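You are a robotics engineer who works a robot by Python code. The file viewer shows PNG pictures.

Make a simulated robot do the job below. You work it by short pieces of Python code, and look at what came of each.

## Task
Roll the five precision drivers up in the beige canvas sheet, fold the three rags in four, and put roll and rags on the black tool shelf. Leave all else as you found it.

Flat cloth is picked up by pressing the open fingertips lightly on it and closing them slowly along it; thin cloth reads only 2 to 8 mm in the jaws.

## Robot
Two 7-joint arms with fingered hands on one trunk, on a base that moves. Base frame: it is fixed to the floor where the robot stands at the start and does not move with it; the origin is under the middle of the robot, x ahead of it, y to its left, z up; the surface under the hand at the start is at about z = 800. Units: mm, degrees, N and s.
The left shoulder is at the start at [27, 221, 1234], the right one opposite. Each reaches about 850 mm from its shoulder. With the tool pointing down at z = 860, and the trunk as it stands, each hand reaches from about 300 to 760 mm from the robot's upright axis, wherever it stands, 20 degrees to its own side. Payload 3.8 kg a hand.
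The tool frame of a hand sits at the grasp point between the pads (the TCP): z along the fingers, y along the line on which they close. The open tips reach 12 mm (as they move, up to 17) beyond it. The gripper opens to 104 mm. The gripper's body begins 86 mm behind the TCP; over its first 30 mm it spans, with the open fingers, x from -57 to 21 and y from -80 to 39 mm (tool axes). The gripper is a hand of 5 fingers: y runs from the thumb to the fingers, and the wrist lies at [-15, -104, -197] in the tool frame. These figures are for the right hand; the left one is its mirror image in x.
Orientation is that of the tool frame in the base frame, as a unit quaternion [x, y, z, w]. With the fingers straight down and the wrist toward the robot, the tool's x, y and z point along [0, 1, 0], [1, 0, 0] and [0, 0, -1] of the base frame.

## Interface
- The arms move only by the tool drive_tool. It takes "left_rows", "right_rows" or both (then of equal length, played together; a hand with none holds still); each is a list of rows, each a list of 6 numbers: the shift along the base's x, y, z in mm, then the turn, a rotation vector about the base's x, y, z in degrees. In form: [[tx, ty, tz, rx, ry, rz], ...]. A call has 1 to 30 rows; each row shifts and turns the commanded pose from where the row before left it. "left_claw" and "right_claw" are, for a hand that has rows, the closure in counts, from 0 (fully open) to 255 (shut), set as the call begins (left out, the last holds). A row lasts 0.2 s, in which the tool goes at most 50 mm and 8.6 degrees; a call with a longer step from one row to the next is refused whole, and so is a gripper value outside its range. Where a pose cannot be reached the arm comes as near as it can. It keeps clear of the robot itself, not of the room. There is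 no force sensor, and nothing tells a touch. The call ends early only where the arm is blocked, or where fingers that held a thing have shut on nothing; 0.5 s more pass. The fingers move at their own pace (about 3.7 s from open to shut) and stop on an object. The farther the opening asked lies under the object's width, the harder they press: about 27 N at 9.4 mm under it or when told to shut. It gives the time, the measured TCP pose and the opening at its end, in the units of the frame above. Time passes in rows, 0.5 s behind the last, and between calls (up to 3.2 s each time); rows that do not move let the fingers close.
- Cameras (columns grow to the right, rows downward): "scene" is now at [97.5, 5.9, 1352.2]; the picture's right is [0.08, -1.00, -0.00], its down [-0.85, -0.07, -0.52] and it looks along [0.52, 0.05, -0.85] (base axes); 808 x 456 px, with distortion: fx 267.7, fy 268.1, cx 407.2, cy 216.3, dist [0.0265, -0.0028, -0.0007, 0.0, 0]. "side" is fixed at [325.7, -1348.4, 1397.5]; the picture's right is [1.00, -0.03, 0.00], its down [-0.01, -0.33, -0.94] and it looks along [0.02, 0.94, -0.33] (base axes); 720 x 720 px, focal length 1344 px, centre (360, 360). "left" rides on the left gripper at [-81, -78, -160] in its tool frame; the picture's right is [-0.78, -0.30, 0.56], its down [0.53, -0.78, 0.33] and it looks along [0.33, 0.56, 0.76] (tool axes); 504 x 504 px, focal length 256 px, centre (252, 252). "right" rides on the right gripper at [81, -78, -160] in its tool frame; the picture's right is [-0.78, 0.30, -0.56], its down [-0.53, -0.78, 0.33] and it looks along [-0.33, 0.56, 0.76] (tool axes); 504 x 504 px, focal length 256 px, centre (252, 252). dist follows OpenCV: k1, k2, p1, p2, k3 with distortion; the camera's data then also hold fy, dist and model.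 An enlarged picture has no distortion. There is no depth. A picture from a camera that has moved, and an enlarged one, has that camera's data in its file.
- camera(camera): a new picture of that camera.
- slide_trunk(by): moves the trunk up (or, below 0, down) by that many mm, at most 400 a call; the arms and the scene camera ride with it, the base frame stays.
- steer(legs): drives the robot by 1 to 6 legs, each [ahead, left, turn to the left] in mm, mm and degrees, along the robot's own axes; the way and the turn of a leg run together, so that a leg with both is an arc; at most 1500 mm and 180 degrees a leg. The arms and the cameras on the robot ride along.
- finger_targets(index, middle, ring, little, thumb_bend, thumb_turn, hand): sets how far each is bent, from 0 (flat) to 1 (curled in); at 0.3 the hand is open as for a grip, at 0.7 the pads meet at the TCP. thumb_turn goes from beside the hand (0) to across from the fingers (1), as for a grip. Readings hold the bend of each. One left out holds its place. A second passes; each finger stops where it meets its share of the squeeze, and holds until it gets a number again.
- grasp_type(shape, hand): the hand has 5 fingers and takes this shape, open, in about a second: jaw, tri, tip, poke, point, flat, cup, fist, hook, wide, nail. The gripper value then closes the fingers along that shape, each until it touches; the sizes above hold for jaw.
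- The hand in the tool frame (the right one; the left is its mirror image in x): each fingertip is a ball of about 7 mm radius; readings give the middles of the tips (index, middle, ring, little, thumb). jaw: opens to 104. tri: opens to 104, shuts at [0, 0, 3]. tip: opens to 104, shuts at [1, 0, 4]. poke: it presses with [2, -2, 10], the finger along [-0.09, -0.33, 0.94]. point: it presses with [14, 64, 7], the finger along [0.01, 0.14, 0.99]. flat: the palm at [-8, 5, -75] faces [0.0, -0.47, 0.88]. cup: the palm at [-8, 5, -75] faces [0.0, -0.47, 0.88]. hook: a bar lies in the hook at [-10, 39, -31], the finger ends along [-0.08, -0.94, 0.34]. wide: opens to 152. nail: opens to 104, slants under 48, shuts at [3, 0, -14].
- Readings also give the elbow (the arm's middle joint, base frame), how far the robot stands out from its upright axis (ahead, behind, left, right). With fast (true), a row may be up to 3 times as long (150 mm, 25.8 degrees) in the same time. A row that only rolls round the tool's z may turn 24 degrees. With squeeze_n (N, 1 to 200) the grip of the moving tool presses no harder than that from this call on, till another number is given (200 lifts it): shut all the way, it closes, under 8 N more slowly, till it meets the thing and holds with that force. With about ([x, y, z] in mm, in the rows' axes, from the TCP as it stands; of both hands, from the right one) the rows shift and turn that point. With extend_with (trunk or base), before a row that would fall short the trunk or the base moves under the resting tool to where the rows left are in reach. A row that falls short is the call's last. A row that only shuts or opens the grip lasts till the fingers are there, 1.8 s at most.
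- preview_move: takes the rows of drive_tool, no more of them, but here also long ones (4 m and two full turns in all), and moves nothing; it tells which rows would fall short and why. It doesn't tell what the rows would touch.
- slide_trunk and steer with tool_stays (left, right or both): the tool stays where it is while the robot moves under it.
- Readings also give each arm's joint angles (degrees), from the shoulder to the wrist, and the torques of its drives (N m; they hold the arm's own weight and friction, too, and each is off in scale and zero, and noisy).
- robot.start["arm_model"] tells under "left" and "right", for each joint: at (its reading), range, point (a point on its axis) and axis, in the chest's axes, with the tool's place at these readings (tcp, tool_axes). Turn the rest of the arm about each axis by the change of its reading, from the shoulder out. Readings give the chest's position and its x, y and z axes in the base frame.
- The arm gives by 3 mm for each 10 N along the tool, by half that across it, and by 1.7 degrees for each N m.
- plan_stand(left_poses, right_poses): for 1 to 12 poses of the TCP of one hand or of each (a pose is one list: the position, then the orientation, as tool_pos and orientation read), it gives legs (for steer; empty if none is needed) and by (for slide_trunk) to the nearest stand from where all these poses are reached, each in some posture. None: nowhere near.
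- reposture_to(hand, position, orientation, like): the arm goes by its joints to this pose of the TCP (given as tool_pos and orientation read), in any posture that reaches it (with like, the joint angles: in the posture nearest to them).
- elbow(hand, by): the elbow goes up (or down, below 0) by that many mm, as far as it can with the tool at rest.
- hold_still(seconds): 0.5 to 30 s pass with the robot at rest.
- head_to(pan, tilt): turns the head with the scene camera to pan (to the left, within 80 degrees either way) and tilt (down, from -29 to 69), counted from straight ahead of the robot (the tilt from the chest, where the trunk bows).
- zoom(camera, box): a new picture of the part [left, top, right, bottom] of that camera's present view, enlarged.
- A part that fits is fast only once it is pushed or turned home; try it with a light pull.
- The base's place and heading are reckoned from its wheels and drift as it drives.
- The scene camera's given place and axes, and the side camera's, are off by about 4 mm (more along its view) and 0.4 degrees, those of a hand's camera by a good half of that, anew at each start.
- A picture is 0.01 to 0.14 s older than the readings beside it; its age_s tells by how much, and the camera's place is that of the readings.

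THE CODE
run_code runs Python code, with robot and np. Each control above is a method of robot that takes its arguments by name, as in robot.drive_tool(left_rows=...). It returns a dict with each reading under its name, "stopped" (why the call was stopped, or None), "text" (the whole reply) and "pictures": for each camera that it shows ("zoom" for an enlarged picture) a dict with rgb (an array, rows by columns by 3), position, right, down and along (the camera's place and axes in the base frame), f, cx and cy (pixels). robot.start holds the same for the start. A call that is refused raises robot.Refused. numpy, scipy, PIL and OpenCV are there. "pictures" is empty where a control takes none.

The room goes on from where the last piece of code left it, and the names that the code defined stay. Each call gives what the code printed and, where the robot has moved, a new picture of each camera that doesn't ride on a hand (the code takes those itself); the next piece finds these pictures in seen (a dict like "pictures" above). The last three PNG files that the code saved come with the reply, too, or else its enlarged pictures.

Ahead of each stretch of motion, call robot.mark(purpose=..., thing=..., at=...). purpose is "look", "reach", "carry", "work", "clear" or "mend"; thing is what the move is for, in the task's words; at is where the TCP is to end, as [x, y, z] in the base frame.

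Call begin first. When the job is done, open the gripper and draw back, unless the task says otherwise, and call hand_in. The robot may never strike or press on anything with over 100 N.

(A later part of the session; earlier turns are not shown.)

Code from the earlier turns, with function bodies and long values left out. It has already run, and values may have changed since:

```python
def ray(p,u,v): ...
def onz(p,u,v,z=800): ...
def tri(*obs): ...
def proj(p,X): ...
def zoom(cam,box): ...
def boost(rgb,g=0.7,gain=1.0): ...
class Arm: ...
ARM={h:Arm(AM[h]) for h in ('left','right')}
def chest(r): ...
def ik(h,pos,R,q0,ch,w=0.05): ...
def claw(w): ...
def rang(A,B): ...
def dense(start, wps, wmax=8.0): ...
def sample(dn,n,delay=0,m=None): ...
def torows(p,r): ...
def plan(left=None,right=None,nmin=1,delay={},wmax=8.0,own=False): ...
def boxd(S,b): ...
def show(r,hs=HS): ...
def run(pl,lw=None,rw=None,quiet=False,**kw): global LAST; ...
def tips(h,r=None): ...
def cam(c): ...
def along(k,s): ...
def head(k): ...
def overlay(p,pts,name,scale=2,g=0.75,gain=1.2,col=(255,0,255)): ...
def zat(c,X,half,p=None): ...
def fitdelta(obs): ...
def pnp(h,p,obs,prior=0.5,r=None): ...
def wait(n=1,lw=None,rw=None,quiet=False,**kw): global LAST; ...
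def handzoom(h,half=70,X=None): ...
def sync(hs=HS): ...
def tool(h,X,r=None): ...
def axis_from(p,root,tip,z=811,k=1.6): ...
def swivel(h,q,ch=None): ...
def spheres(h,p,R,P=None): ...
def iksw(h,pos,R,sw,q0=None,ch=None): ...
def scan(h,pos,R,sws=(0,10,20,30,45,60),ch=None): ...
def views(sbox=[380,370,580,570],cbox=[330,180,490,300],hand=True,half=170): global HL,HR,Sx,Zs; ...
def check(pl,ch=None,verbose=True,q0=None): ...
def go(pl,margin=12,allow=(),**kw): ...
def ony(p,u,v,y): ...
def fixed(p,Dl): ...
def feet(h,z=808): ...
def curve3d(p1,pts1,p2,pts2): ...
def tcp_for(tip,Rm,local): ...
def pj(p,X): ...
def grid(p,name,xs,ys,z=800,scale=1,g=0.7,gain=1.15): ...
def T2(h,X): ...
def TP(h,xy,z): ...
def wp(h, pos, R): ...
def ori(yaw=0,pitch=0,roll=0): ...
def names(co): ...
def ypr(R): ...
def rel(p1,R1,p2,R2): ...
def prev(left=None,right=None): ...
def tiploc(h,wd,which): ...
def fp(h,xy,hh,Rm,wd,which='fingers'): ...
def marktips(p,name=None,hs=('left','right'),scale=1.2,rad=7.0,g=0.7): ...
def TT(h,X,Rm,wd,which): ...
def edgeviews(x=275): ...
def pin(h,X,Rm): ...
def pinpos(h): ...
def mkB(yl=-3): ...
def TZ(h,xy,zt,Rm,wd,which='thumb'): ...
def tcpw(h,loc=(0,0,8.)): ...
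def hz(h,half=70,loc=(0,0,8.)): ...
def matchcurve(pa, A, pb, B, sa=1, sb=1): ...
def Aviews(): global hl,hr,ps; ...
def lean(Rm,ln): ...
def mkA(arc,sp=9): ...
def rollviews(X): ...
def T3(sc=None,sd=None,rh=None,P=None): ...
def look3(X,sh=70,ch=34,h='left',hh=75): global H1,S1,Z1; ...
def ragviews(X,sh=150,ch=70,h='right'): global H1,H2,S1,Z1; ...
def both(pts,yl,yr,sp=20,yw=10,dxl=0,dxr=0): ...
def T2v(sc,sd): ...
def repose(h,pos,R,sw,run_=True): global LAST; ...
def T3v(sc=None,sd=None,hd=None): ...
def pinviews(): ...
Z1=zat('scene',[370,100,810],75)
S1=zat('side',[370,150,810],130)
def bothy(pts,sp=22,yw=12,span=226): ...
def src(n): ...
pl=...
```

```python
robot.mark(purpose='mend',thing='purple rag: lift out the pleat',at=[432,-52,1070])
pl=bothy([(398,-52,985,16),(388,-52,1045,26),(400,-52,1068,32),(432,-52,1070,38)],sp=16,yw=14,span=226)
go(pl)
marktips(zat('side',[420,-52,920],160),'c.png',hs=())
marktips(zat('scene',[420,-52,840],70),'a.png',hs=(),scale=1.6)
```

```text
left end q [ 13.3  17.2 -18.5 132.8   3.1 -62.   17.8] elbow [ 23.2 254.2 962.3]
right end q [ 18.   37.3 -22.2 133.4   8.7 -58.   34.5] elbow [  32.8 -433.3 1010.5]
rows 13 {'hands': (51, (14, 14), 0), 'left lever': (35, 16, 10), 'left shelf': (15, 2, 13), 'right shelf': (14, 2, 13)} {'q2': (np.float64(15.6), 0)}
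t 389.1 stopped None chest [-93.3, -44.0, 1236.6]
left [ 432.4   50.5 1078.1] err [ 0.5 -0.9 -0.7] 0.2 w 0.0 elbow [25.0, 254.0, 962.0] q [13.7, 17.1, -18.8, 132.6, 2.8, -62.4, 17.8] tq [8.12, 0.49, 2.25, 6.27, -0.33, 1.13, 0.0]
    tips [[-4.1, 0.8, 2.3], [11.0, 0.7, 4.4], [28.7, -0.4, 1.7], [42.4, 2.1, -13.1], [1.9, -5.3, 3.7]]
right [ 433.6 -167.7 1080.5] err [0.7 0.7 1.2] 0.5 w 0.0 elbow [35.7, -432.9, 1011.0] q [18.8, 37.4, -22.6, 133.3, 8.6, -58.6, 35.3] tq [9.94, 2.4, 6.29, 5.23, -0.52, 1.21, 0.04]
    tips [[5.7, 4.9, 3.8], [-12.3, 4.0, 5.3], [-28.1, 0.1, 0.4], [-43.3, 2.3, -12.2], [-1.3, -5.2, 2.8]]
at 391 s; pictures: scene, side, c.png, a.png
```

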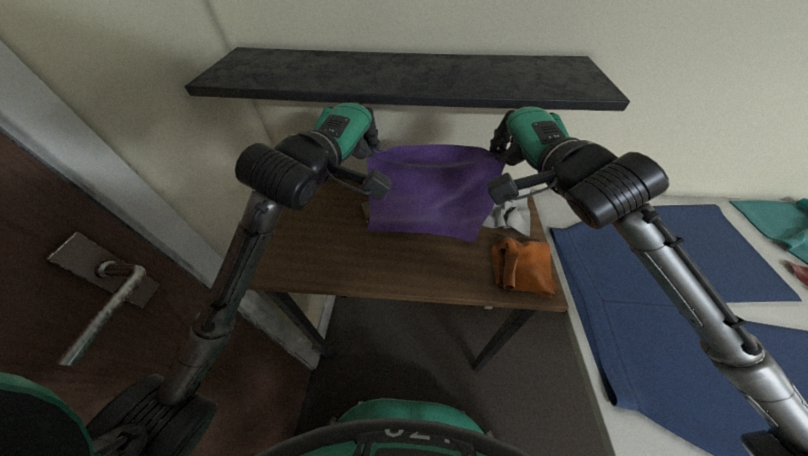

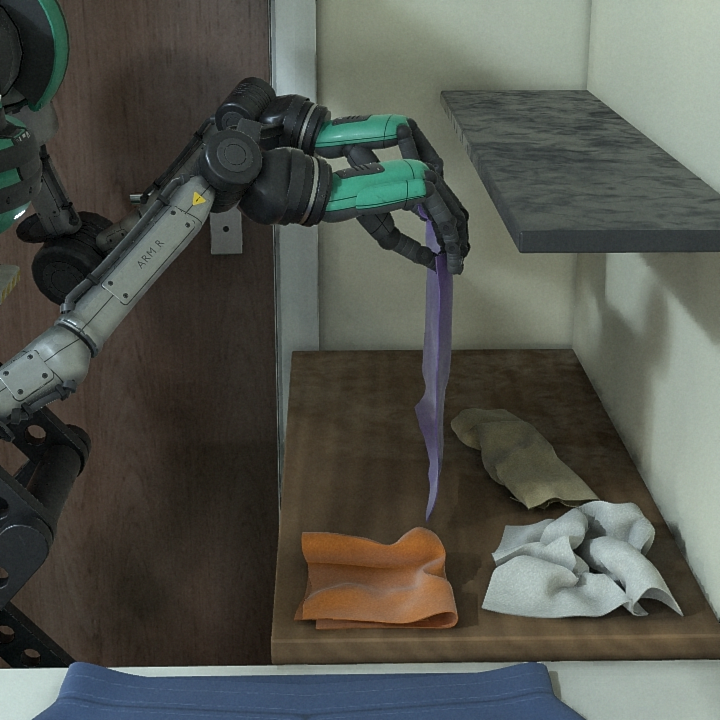

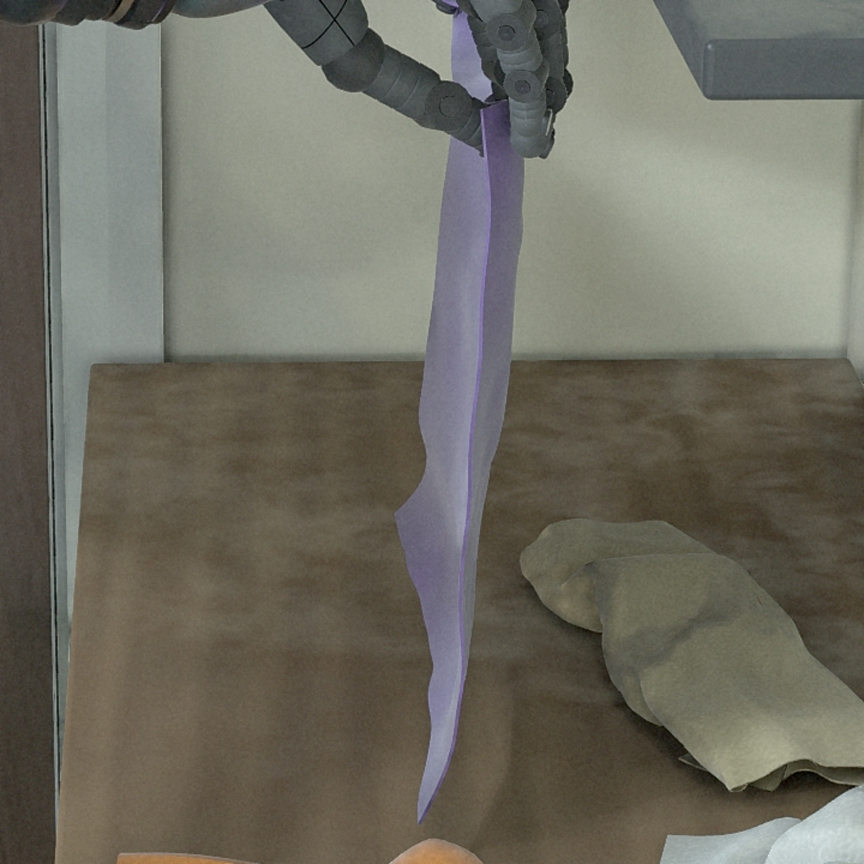

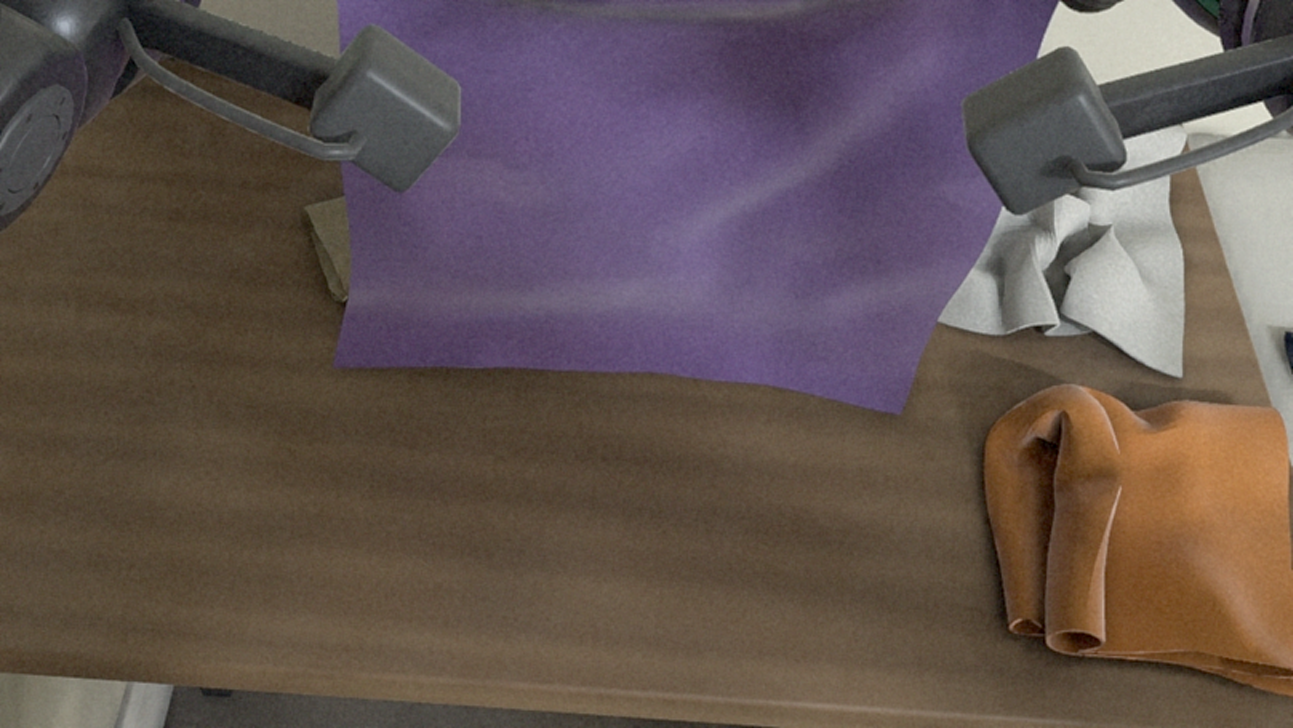

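```python
for x,p in ((335,12),(325,10),(320,8),(315,6),(325,6),(310,4)):
    pl=bothy([(380,-52,1068,24),(x,-52,1060,p),(x+10,-52,1044,p),(x+45,-52,1008,p+2),(x+90,-52,962,10),(x+122,-52,928,10)],sp=18,yw=14,span=226)
    print(x,p,end=' ');r=check(pl,verbose=False)
print(ARM['left'].rng,ARM['right'].rng)
```

```text
335 12 rows 17 {'left shelf': (22, 2, 1), 'left lever': (32, 16, 2), 'right shelf': (21, 2, 1), 'left limit': (4, 6), 'right limit': (4, 6), 'hands': (51, (14, 14), 14)} {'q2': (np.float64(13.6), 17)}
325 10 rows 18 {'left shelf': (22, 2, 1), 'left lever': (32, 16, 2), 'right shelf': (21, 2, 1), 'right limit': (4, 7), 'left limit': (4, 7), 'hands': (51, (14, 14), 7)} {'q2': (np.float64(13.6), 7)}
320 8 rows 18 {'left shelf': (22, 2, 1), 'left lever': (32, 16, 2), 'right shelf': (21, 2, 1), 'right limit': (4, 7), 'left limit': (4, 7), 'hands': (49, (14, 14), 8)} {'q2': (np.float64(13.0), 7)}
315 6 rows 18 {'left shelf': (22, 2, 1), 'left lever': (32, 16, 2), 'right shelf': (21, 2, 1), 'right limit': (4, 7), 'left limit': (4, 7), 'hands': (46, (14, 14), 8)} {'q2': (np.float64(12.8), 7)}
325 6 rows 18 {'left shelf': (22, 2, 1), 'left lever': (32, 16, 2), 'right shelf': (21, 2, 1), 'right limit': (4, 6), 'hands': (46, (14, 14), 8)} {'q2': (np.float64(12.1), 7)}
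310 4 rows 18 {'left shelf': (22, 2, 1), 'left lever': (32, 16, 2), 'right shelf': (21, 2, 1), 'right limit': (4, 7), 'left limit': (6, 8), 'hands': (43, (14, 14), 8)} {'q2': (np.float64(12.1), 8)}
[[ -66.  170.]
 [ -23.  147.]
 [-147.  147.]
 [   2.  144.]
 [-164.  164.]
 [-115.  115.]
 [-172.  172.]] [[ -66.  170.]
 [ -23.  147.]
 [-147.  147.]
 [   2.  144.]
 [-164.  164.]
 [-115.  115.]
 [-172.  172.]]
at 391 s; pictures: none, as the robot has not moved
```

```python
robot.mark(purpose='work',thing='purple rag: lay it flat for the first fold',at=[325,-52,1060])
pl=bothy([(380,-52,1068,22),(325,-52,1060,6)],sp=14,yw=14,span=226)
go(pl)
marktips(zat('side',[340,-52,920],160),'c.png',hs=())
```

```text
left end q [  26.3   12.2  -21.2  138.7   13.4 -111.9   19.4] elbow [ 84.4 228.2 980.3]
right end q [  33.    35.8  -24.4  139.8   34.  -102.2   36. ] elbow [  89.8 -426.1 1035.4]
rows 9 {'left shelf': (20, 2, 1), 'left lever': (32, 16, 3), 'right shelf': (19, 2, 1), 'hands': (46, (14, 14), 9)} {'q2': (np.float64(12.2), 9)}
t 393.0 stopped None chest [-93.2, -44.0, 1236.8]
left [ 327.2   49.8 1069. ] err [ 0.1 -1.1 -0.1] 0.1 w 0.0 elbow [84.1, 228.0, 980.1] q [26.2, 12.2, -21.3, 138.7, 13.3, -111.7, 19.5] tq [8.93, -0.59, 1.63, 3.49, -0.32, 0.8, 0.02]
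    tips [[-3.1, 1.9, 4.3], [11.0, 0.7, 4.4], [28.7, -0.4, 1.7], [42.4, 2.1, -13.1], [2.5, -4.7, 3.3]]
right [ 327.9 -167.4 1071.3] err [-0.2  0.5  1.7] 0.4 w 0.0 elbow [92.0, -424.9, 1036.9] q [33.6, 35.7, -24.8, 139.9, 33.9, -102.8, 36.6] tq [11.05, 1.99, 5.56, 2.81, -0.31, 0.58, 0.04]
    tips [[5.7, 4.9, 3.8], [-12.3, 4.0, 5.3], [-28.1, 0.1, 0.4], [-43.3, 2.3, -12.2], [-1.3, -5.2, 2.8]]
at 394 s; pictures: scene, side, c.png
```

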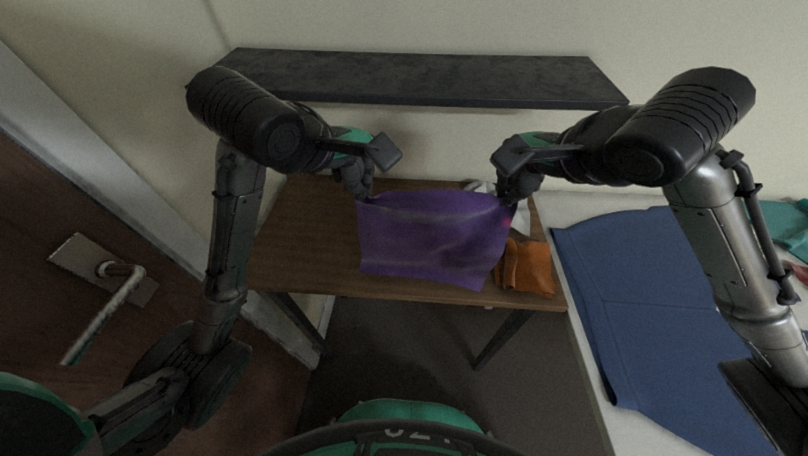

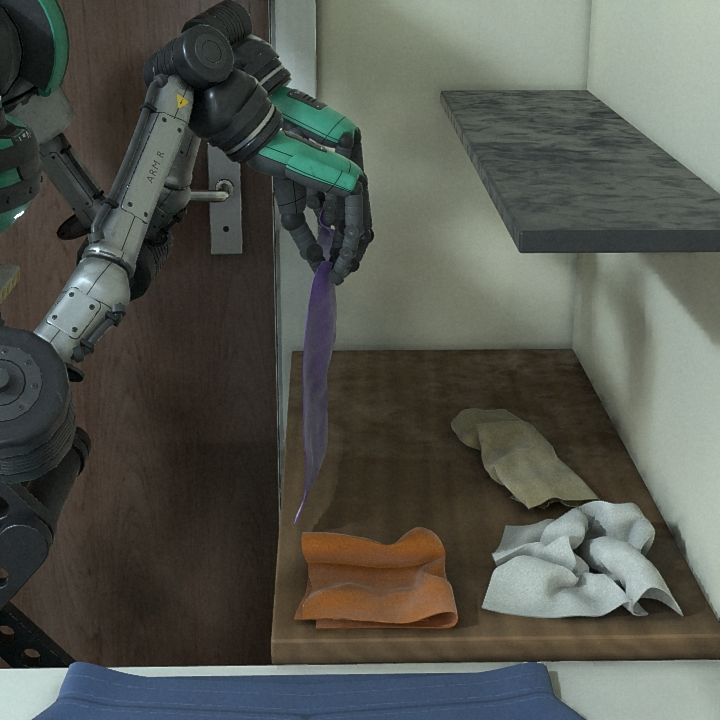

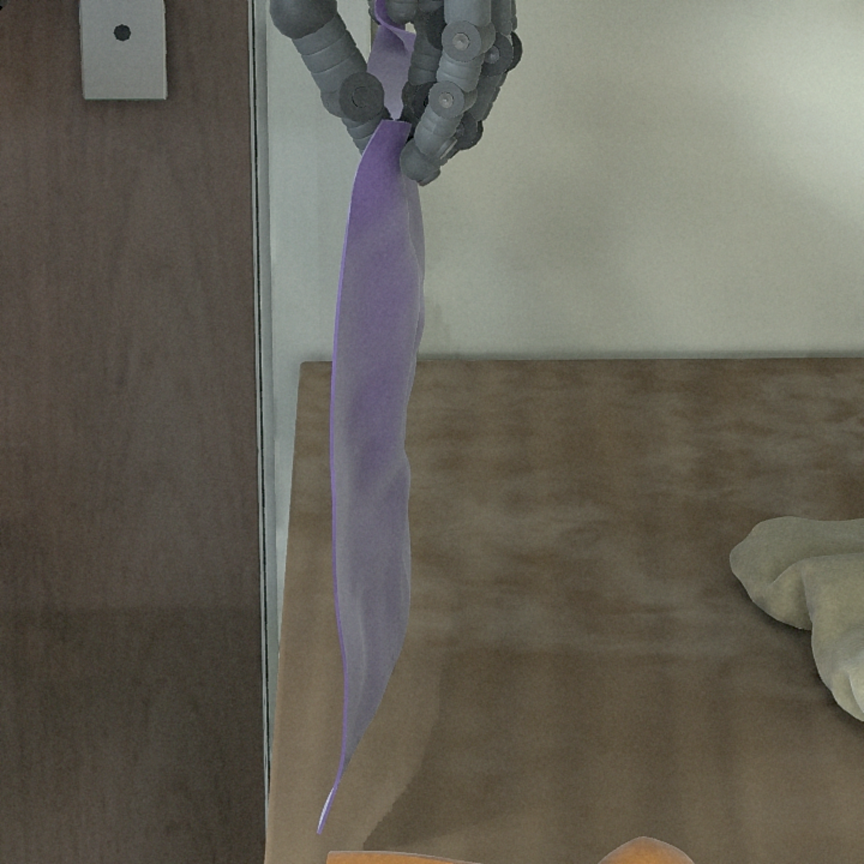

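```python
robot.mark(purpose='work',thing='purple rag: lay it flat for the first fold',at=[432,-52,928])
pl=bothy([(333,-52,1040,6),(353,-52,1016,7),(385,-52,982,9),(415,-52,950,10),(432,-52,928,10)],sp=14,yw=14,span=226)
go(pl)
ragviews([370,-52,840],sh=160,ch=70)
```

```text
left end q [ 18.3  15.  -22.3 114.7   9.7 -75.9  15.1] elbow [ 46.6 241.4 966.2]
right end q [ 25.7  33.9 -32.1 115.5  21.1 -70.2  28.9] elbow [  64.2 -415.4 1011.8]
rows 14 {'hands': (46, (14, 14), 2), 'left lever': (37, 16, 7)} {'q2': (np.float64(12.2), 0)}
t 397.6 stopped None chest [-93.1, -44.0, 1236.8]
left [434.1  50.3 936.6] err [ 0.3 -0.6 -0.5] 0.3 w 0.0 elbow [48.0, 241.0, 966.0] q [18.5, 14.8, -22.6, 114.5, 9.4, -76.3, 15.3] tq [9.77, 0.21, 2.48, 6.67, -0.29, 0.79, -0.03]
    tips [[-3.1, 1.9, 4.3], [11.0, 0.7, 4.4], [28.7, -0.4, 1.7], [42.4, 2.1, -13.1], [2.8, -6.6, 2.8]]
right [ 435.7 -166.7  938.3] err [0.9 1.2 0.7] 0.5 w 0.0 elbow [66.8, -412.9, 1011.8] q [26.1, 33.5, -32.2, 115.3, 21.1, -71.0, 29.1] tq [11.38, 2.22, 6.66, 6.11, -0.38, 0.91, 0.14]
    tips [[5.7, 4.9, 3.8], [-12.3, 4.0, 5.3], [-28.1, 0.1, 0.4], [-43.3, 2.3, -12.2], [-1.3, -5.2, 2.8]]
at 398 s; pictures: scene, side, c.png, a.png, b.png
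```

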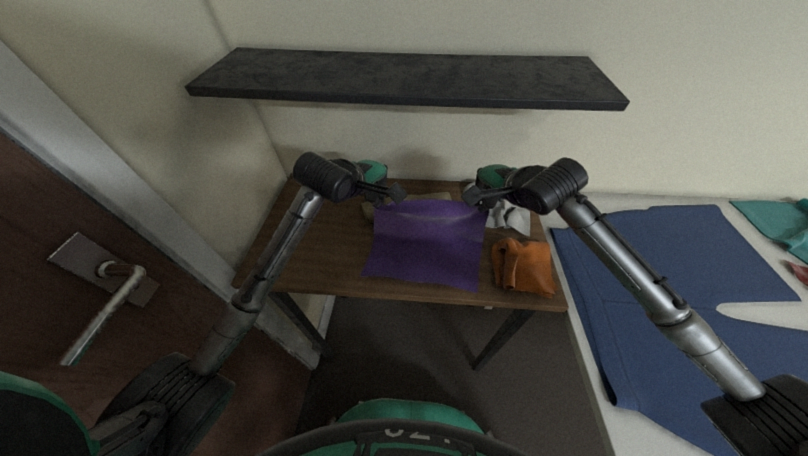

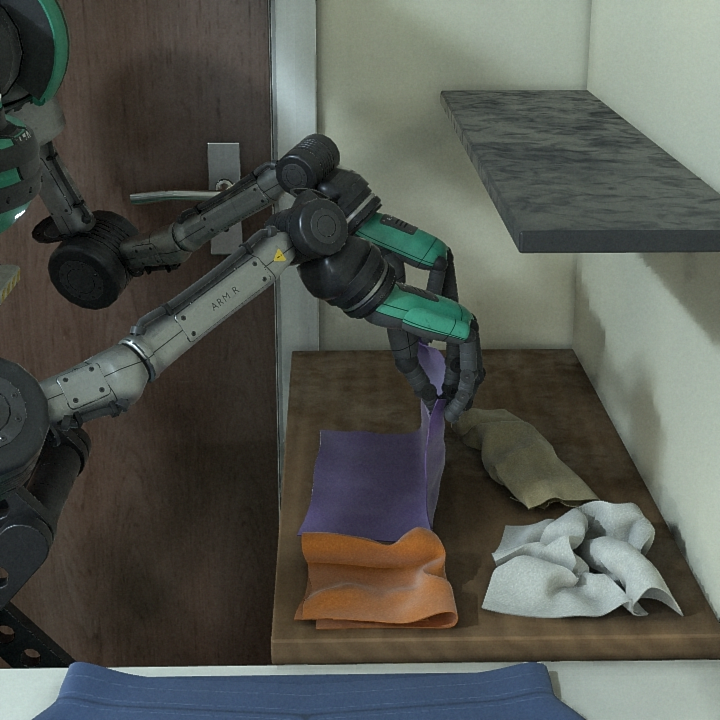

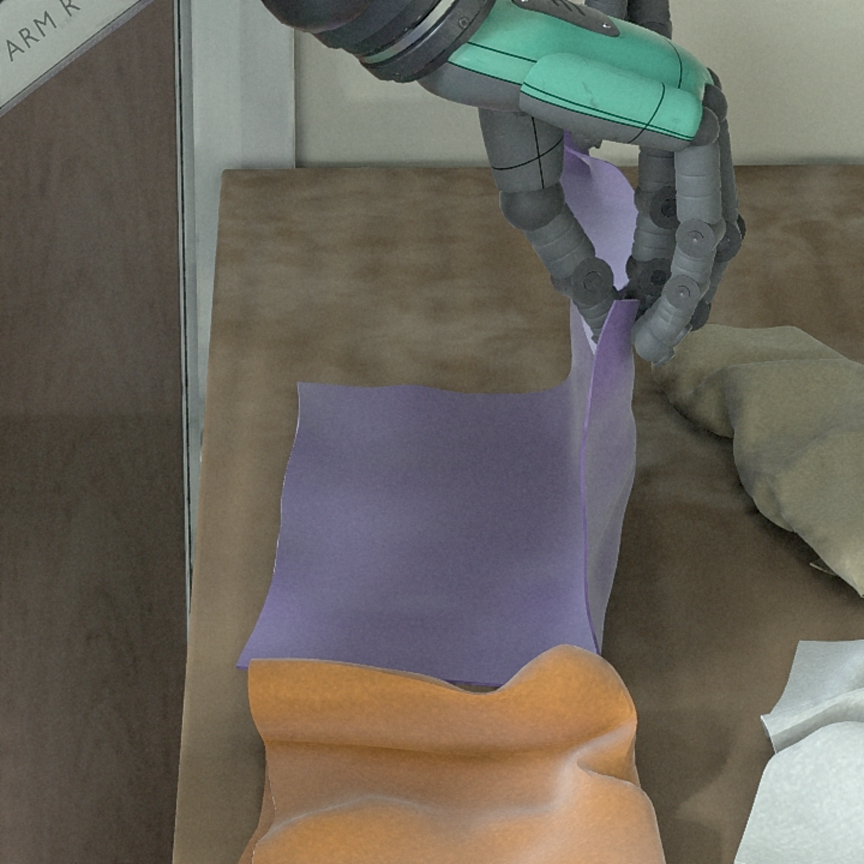

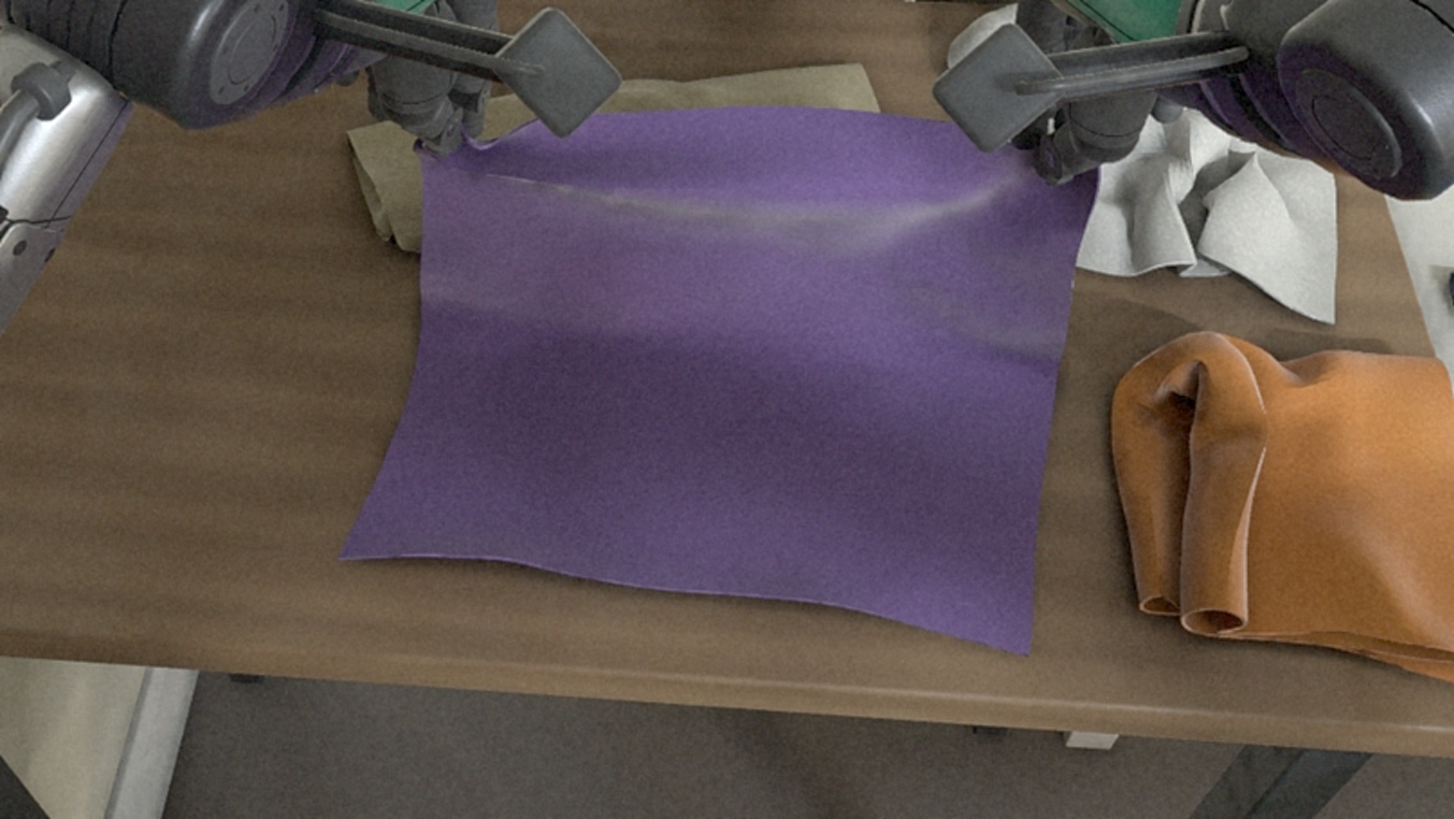

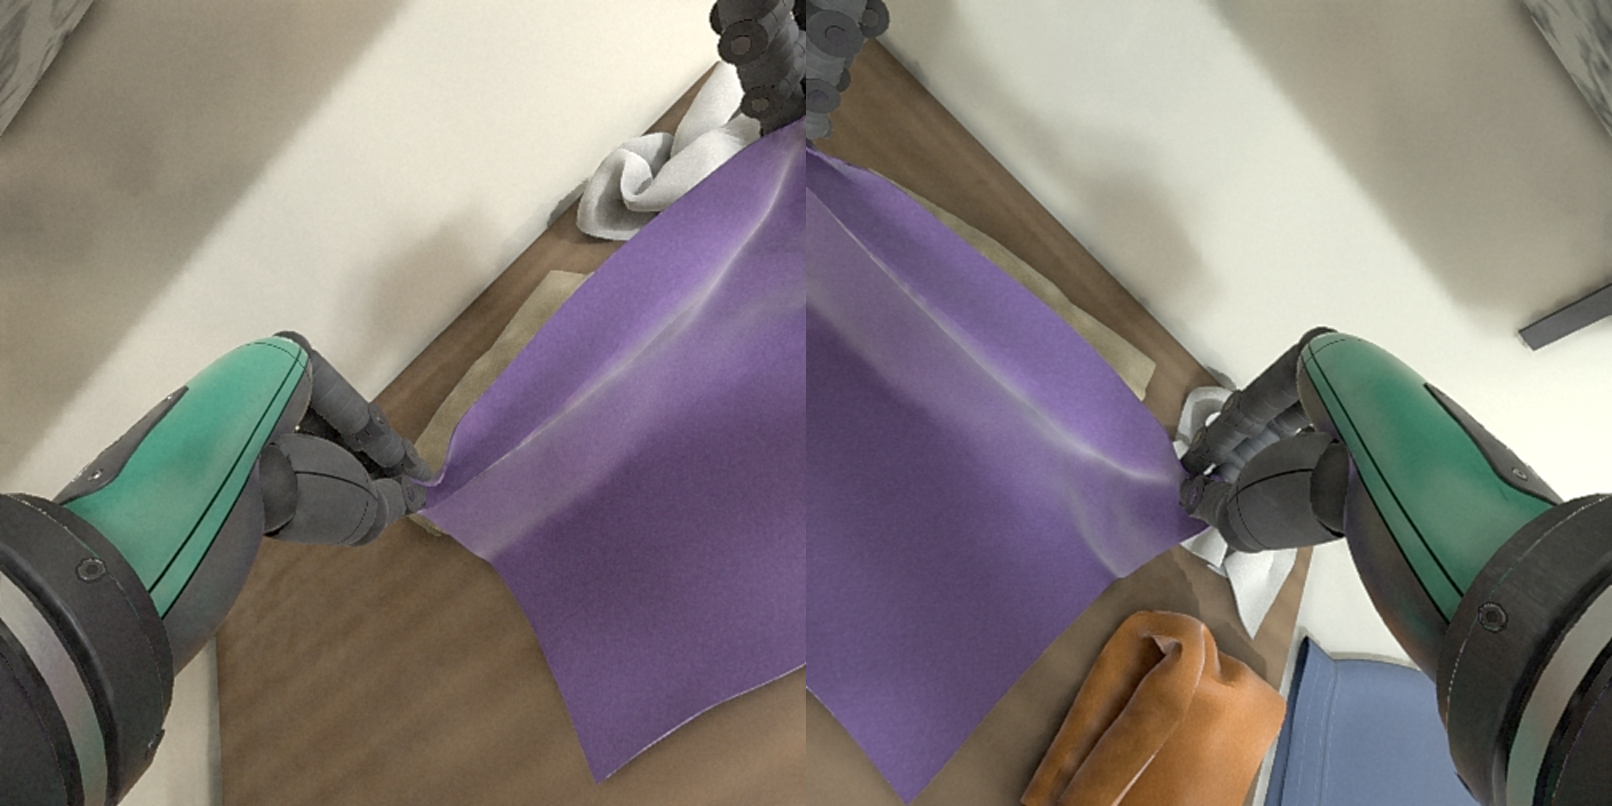

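```python
print('NL',T2v((341,558),(299,382)),'NR',T2v((1029,654),(237,667)))
print('held L corner',T2v((415,148),(566,133)),'held R corner',T2v((1100,170),(637,301)))
print('edge mid',onz(Z1,700/1.8,593/1.8,803))
print('left side',onz(Z1,418/1.8,340/1.8,800),'right side',onz(Z1,1055/1.8,380/1.8,800))
```

```text
NL (array([317. ,  98.4, 798.9]), [0.9, 0.9]) NR (array([ 295.7, -170.2,  799.5]), [0.1, 0.1])
held L corner (array([429.2,  74.5, 919.2]), [0.5, 0.5]) held R corner (array([ 430.3, -180.5,  937.9]), [8.3, 8.3])
edge mid [309.6 -44.6 803. ]
left side [422.7  84.4 800. ] right side [ 422.2 -192.5  800. ]
at 398 s; pictures: none, as the robot has not moved
```

```python
robot.mark(purpose='work',thing='purple rag: first fold',at=[320,-32,816])
def two(pts,sp=18,yl=-14,yr=14):
    L=[];R=[]
    for (a,b,p,*rest) in pts:
        s=rest[0] if rest else sp
        Rl=ori(yl,p);Rr=ori(yr,p)
        L.append((pin('left',a,Rl),Rl,s));R.append((pin('right',b,Rr),Rr,s))
    return plan(left=L,right=R)
pl=two([((400,70,920),(392,-158,920),10),((365,79,888),(350,-151,888),12),((343,83,850),(325,-148,850),14),((333,84,828),(314,-148,828),16,12)])
go(pl)
ragviews([350,-40,810],sh=110,ch=60)
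```

```text
left end q [-12.5  22.7 -20.2 124.7  -1.2 -50.   20. ] elbow [-101.1  280.6  964.2]
right end q [ -3.9  39.8 -35.5 127.   -8.  -52.4  44.8] elbow [ -59.9 -438.9  998.2]
rows 11 {'hands': (51, (14, 14), 0), 'left lever': (38, 16, 2)} {'q2': (np.float64(15.0), 0)}
t 400.4 stopped None chest [-93.3, -44.0, 1236.8]
left [334.4  73.5 837.2] err [ 0.  -0.5  0.1] 0.2 w 0.0 elbow [-99.9, 281.0, 964.0] q [-12.2, 22.8, -20.3, 124.7, -0.8, -50.4, 19.8] tq [4.5, 1.92, 2.35, 6.94, -0.52, 0.7, -0.1]
    tips [[-3.1, 1.9, 4.3], [11.0, 0.7, 4.4], [28.7, -0.4, 1.7], [42.4, 2.1, -13.1], [2.8, -6.6, 2.8]]
right [ 316.3 -149.3  838.6] err [-0.1  1.7  1. ] 0.4 w 0.0 elbow [-59.0, -436.9, 997.1] q [-3.6, 39.3, -35.6, 127.2, -7.6, -53.3, 44.3] tq [6.3, 2.79, 4.72, 6.61, -0.46, 0.51, -0.06]
    tips [[5.7, 4.9, 3.8], [-12.3, 4.0, 5.3], [-28.1, 0.1, 0.4], [-43.3, 2.3, -12.2], [-1.3, -5.2, 2.8]]
at 400 s; pictures: scene, side, c.png, a.png, b.png
```

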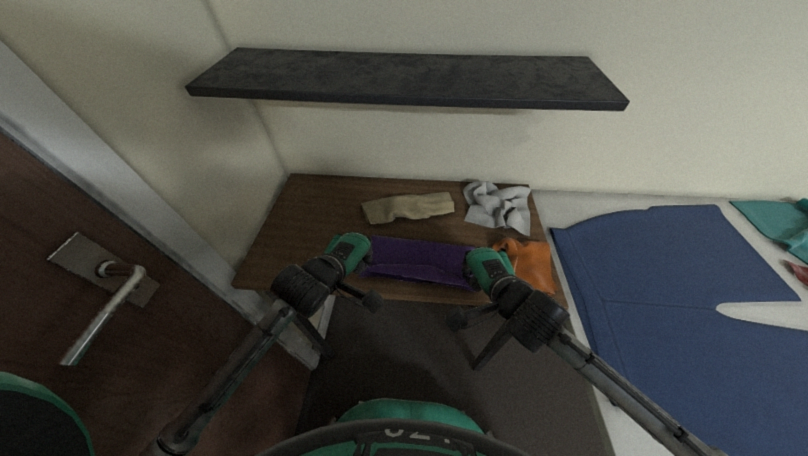

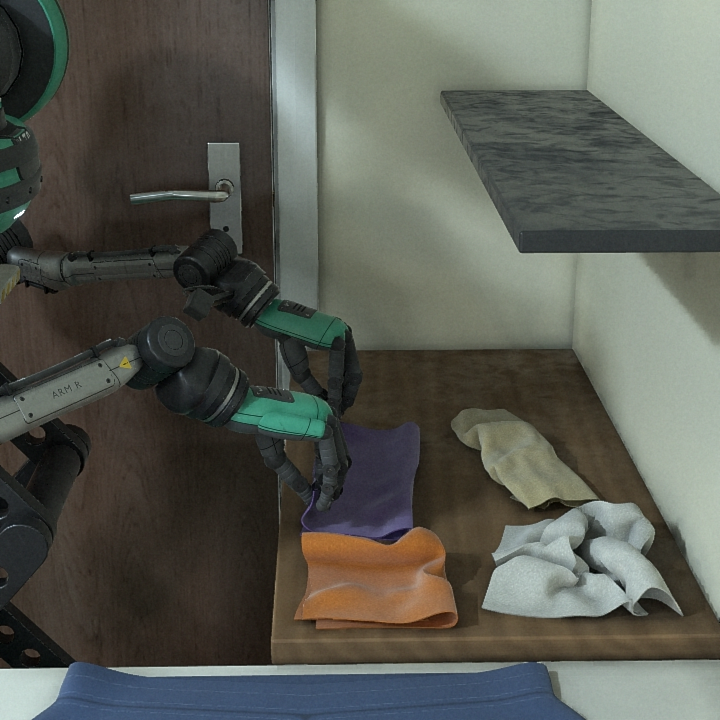

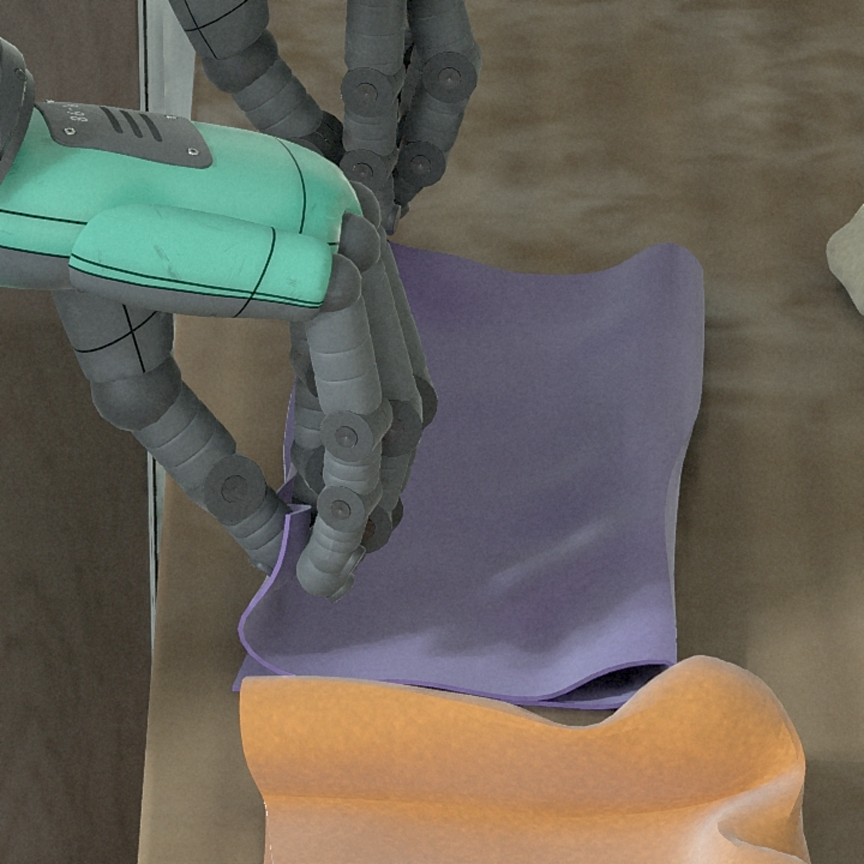

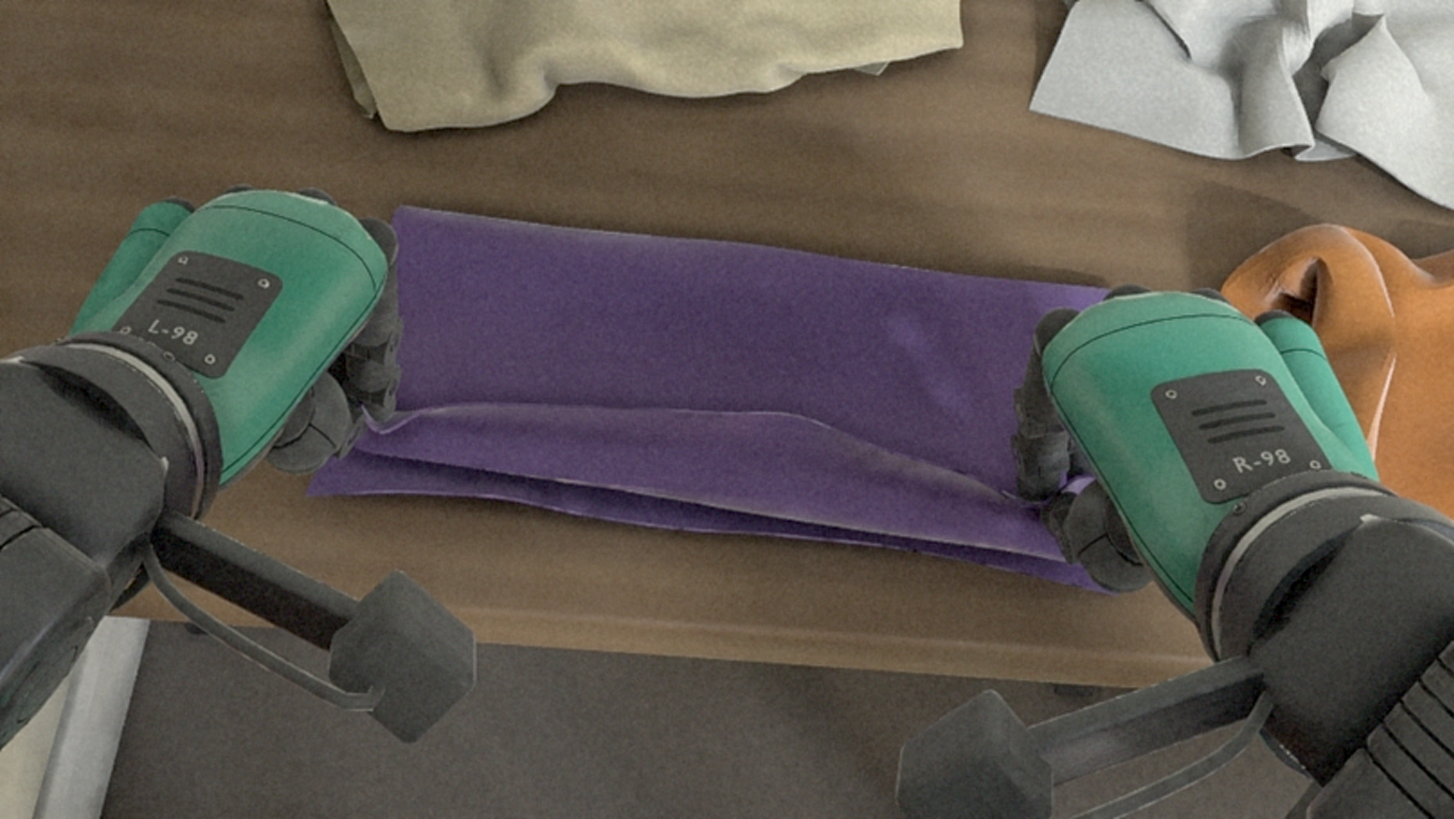

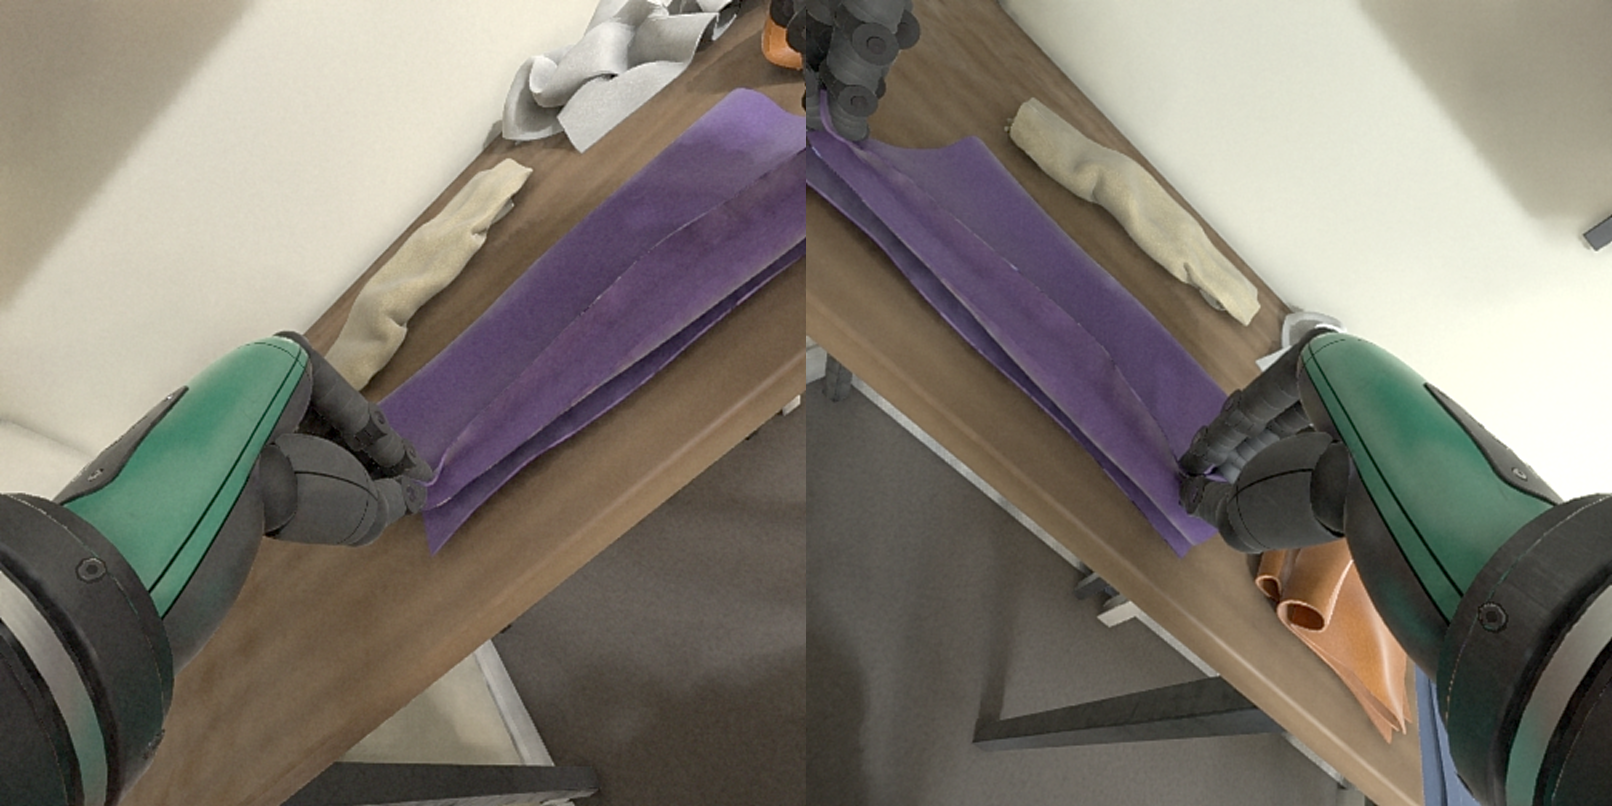

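```python
print('fold L',T2v((400,208),(670,243)),'roll bulge',onz(Z1,400/1.8,131/1.8,805),onz(Z1,520/1.8,112/1.8,805),onz(Z1,680/1.8,98/1.8,805))
print('NL',onz(Z1,307/1.8,495/1.8,800),'fold R',onz(Z1,1100/1.8,288/1.8,806),onz(S1,675/1.2,668/1.2,806))
```

```text
fold L (array([423.1,  85.2, 814.3]), [1.0, 1.0]) roll bulge [468.   93.7 805. ] [481.1  48.  805. ] [492.9 -14.5 805. ]
NL [312.8 100.5 800. ] fold R [ 413.5 -172.6  806. ] [ 407.5 -174.7  806. ]
at 400 s; pictures: none, as the robot has not moved
```

```python
robot.mark(purpose='mend',thing='purple rag: move the first fold to the middle',at=[320,-32,826])
pl=two([((360,82,868),(345,-148,868),14),((405,77,905),(398,-153,903),10),((450,74,912),(450,-156,905),8,14)])
go(pl,quiet=True)
marktips(zat('side',[400,-40,850],110),'c.png',hs=())
marktips(zat('scene',[400,-40,820],60),'a.png',hs=(),scale=1.6)
```

```text
left end q [ 20.6  15.4 -21.4 108.9  12.4 -74.3  13.2] elbow [ 57.5 243.9 971.2]
right end q [ 28.2  30.3 -34.3 108.2  20.5 -68.8  27.3] elbow [  77.5 -398.3 1008.5]
rows 12 {'hands': (53, (14, 14), 12), 'left lever': (33, 16, 10)} {'q2': (np.float64(15.4), 12)}
at 404 s; pictures: scene, side, c.png, a.png
```

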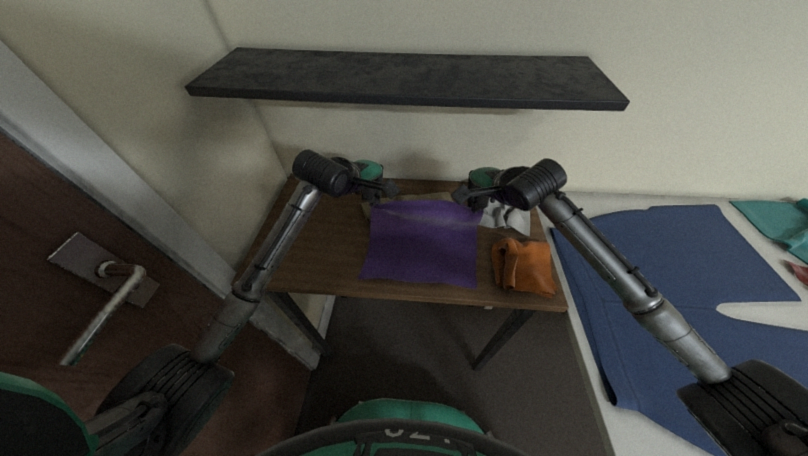

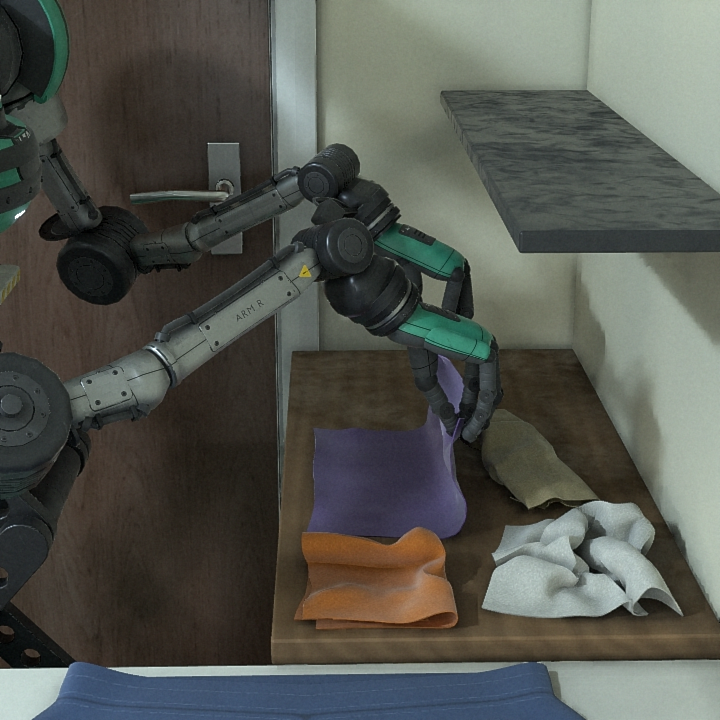

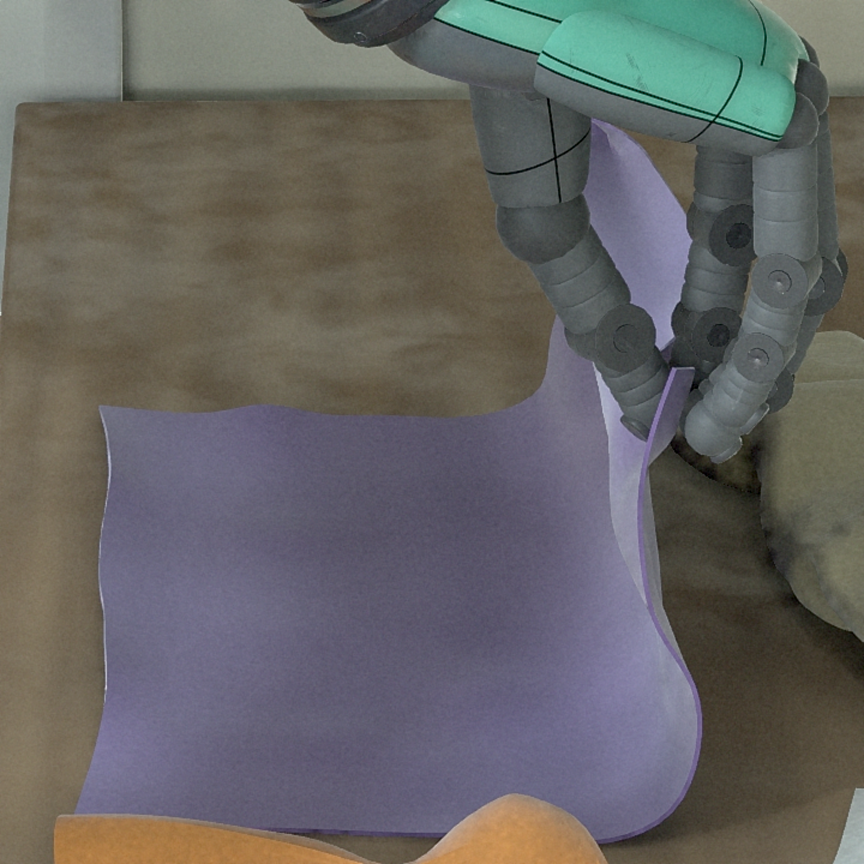

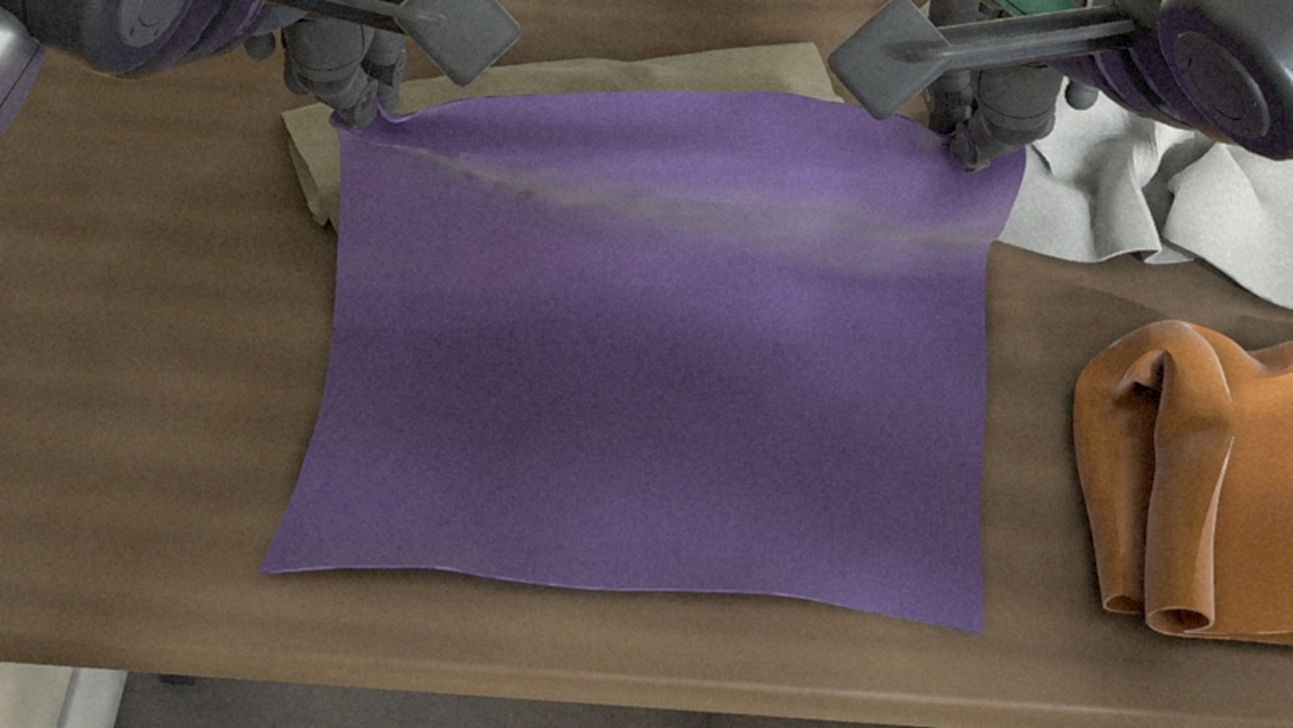

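```python
Sx=zat('side',[400,-40,850],110);Zx=zat('scene',[400,-40,820],60)
print('NL',tri((Zx,261/1.6,572/1.6),(Sx,100/1.2,406/1.2)),'NR',onz(Zx,981/1.6,632/1.6,800))
print('mid',onz(Zx,620/1.6,589/1.6,802))
print('bend R',tri((Zx,985/1.6,290/1.6),(Sx,700/1.2,730/1.2)),'bend L',onz(Sx,530/1.2,400/1.2,806))
```

```text
NL (array([308.8, 102.1, 799.6]), [0.7, 0.7]) NR [ 304.  -168.2  800. ]
mid [310.2 -34.4 802. ]
bend R (array([ 453.7, -177.5,  823.2]), [6.7, 6.7]) bend L [436.2  88.8 806. ]
at 404 s; pictures: 1146_zoom.png, 1148_zoom.png
```

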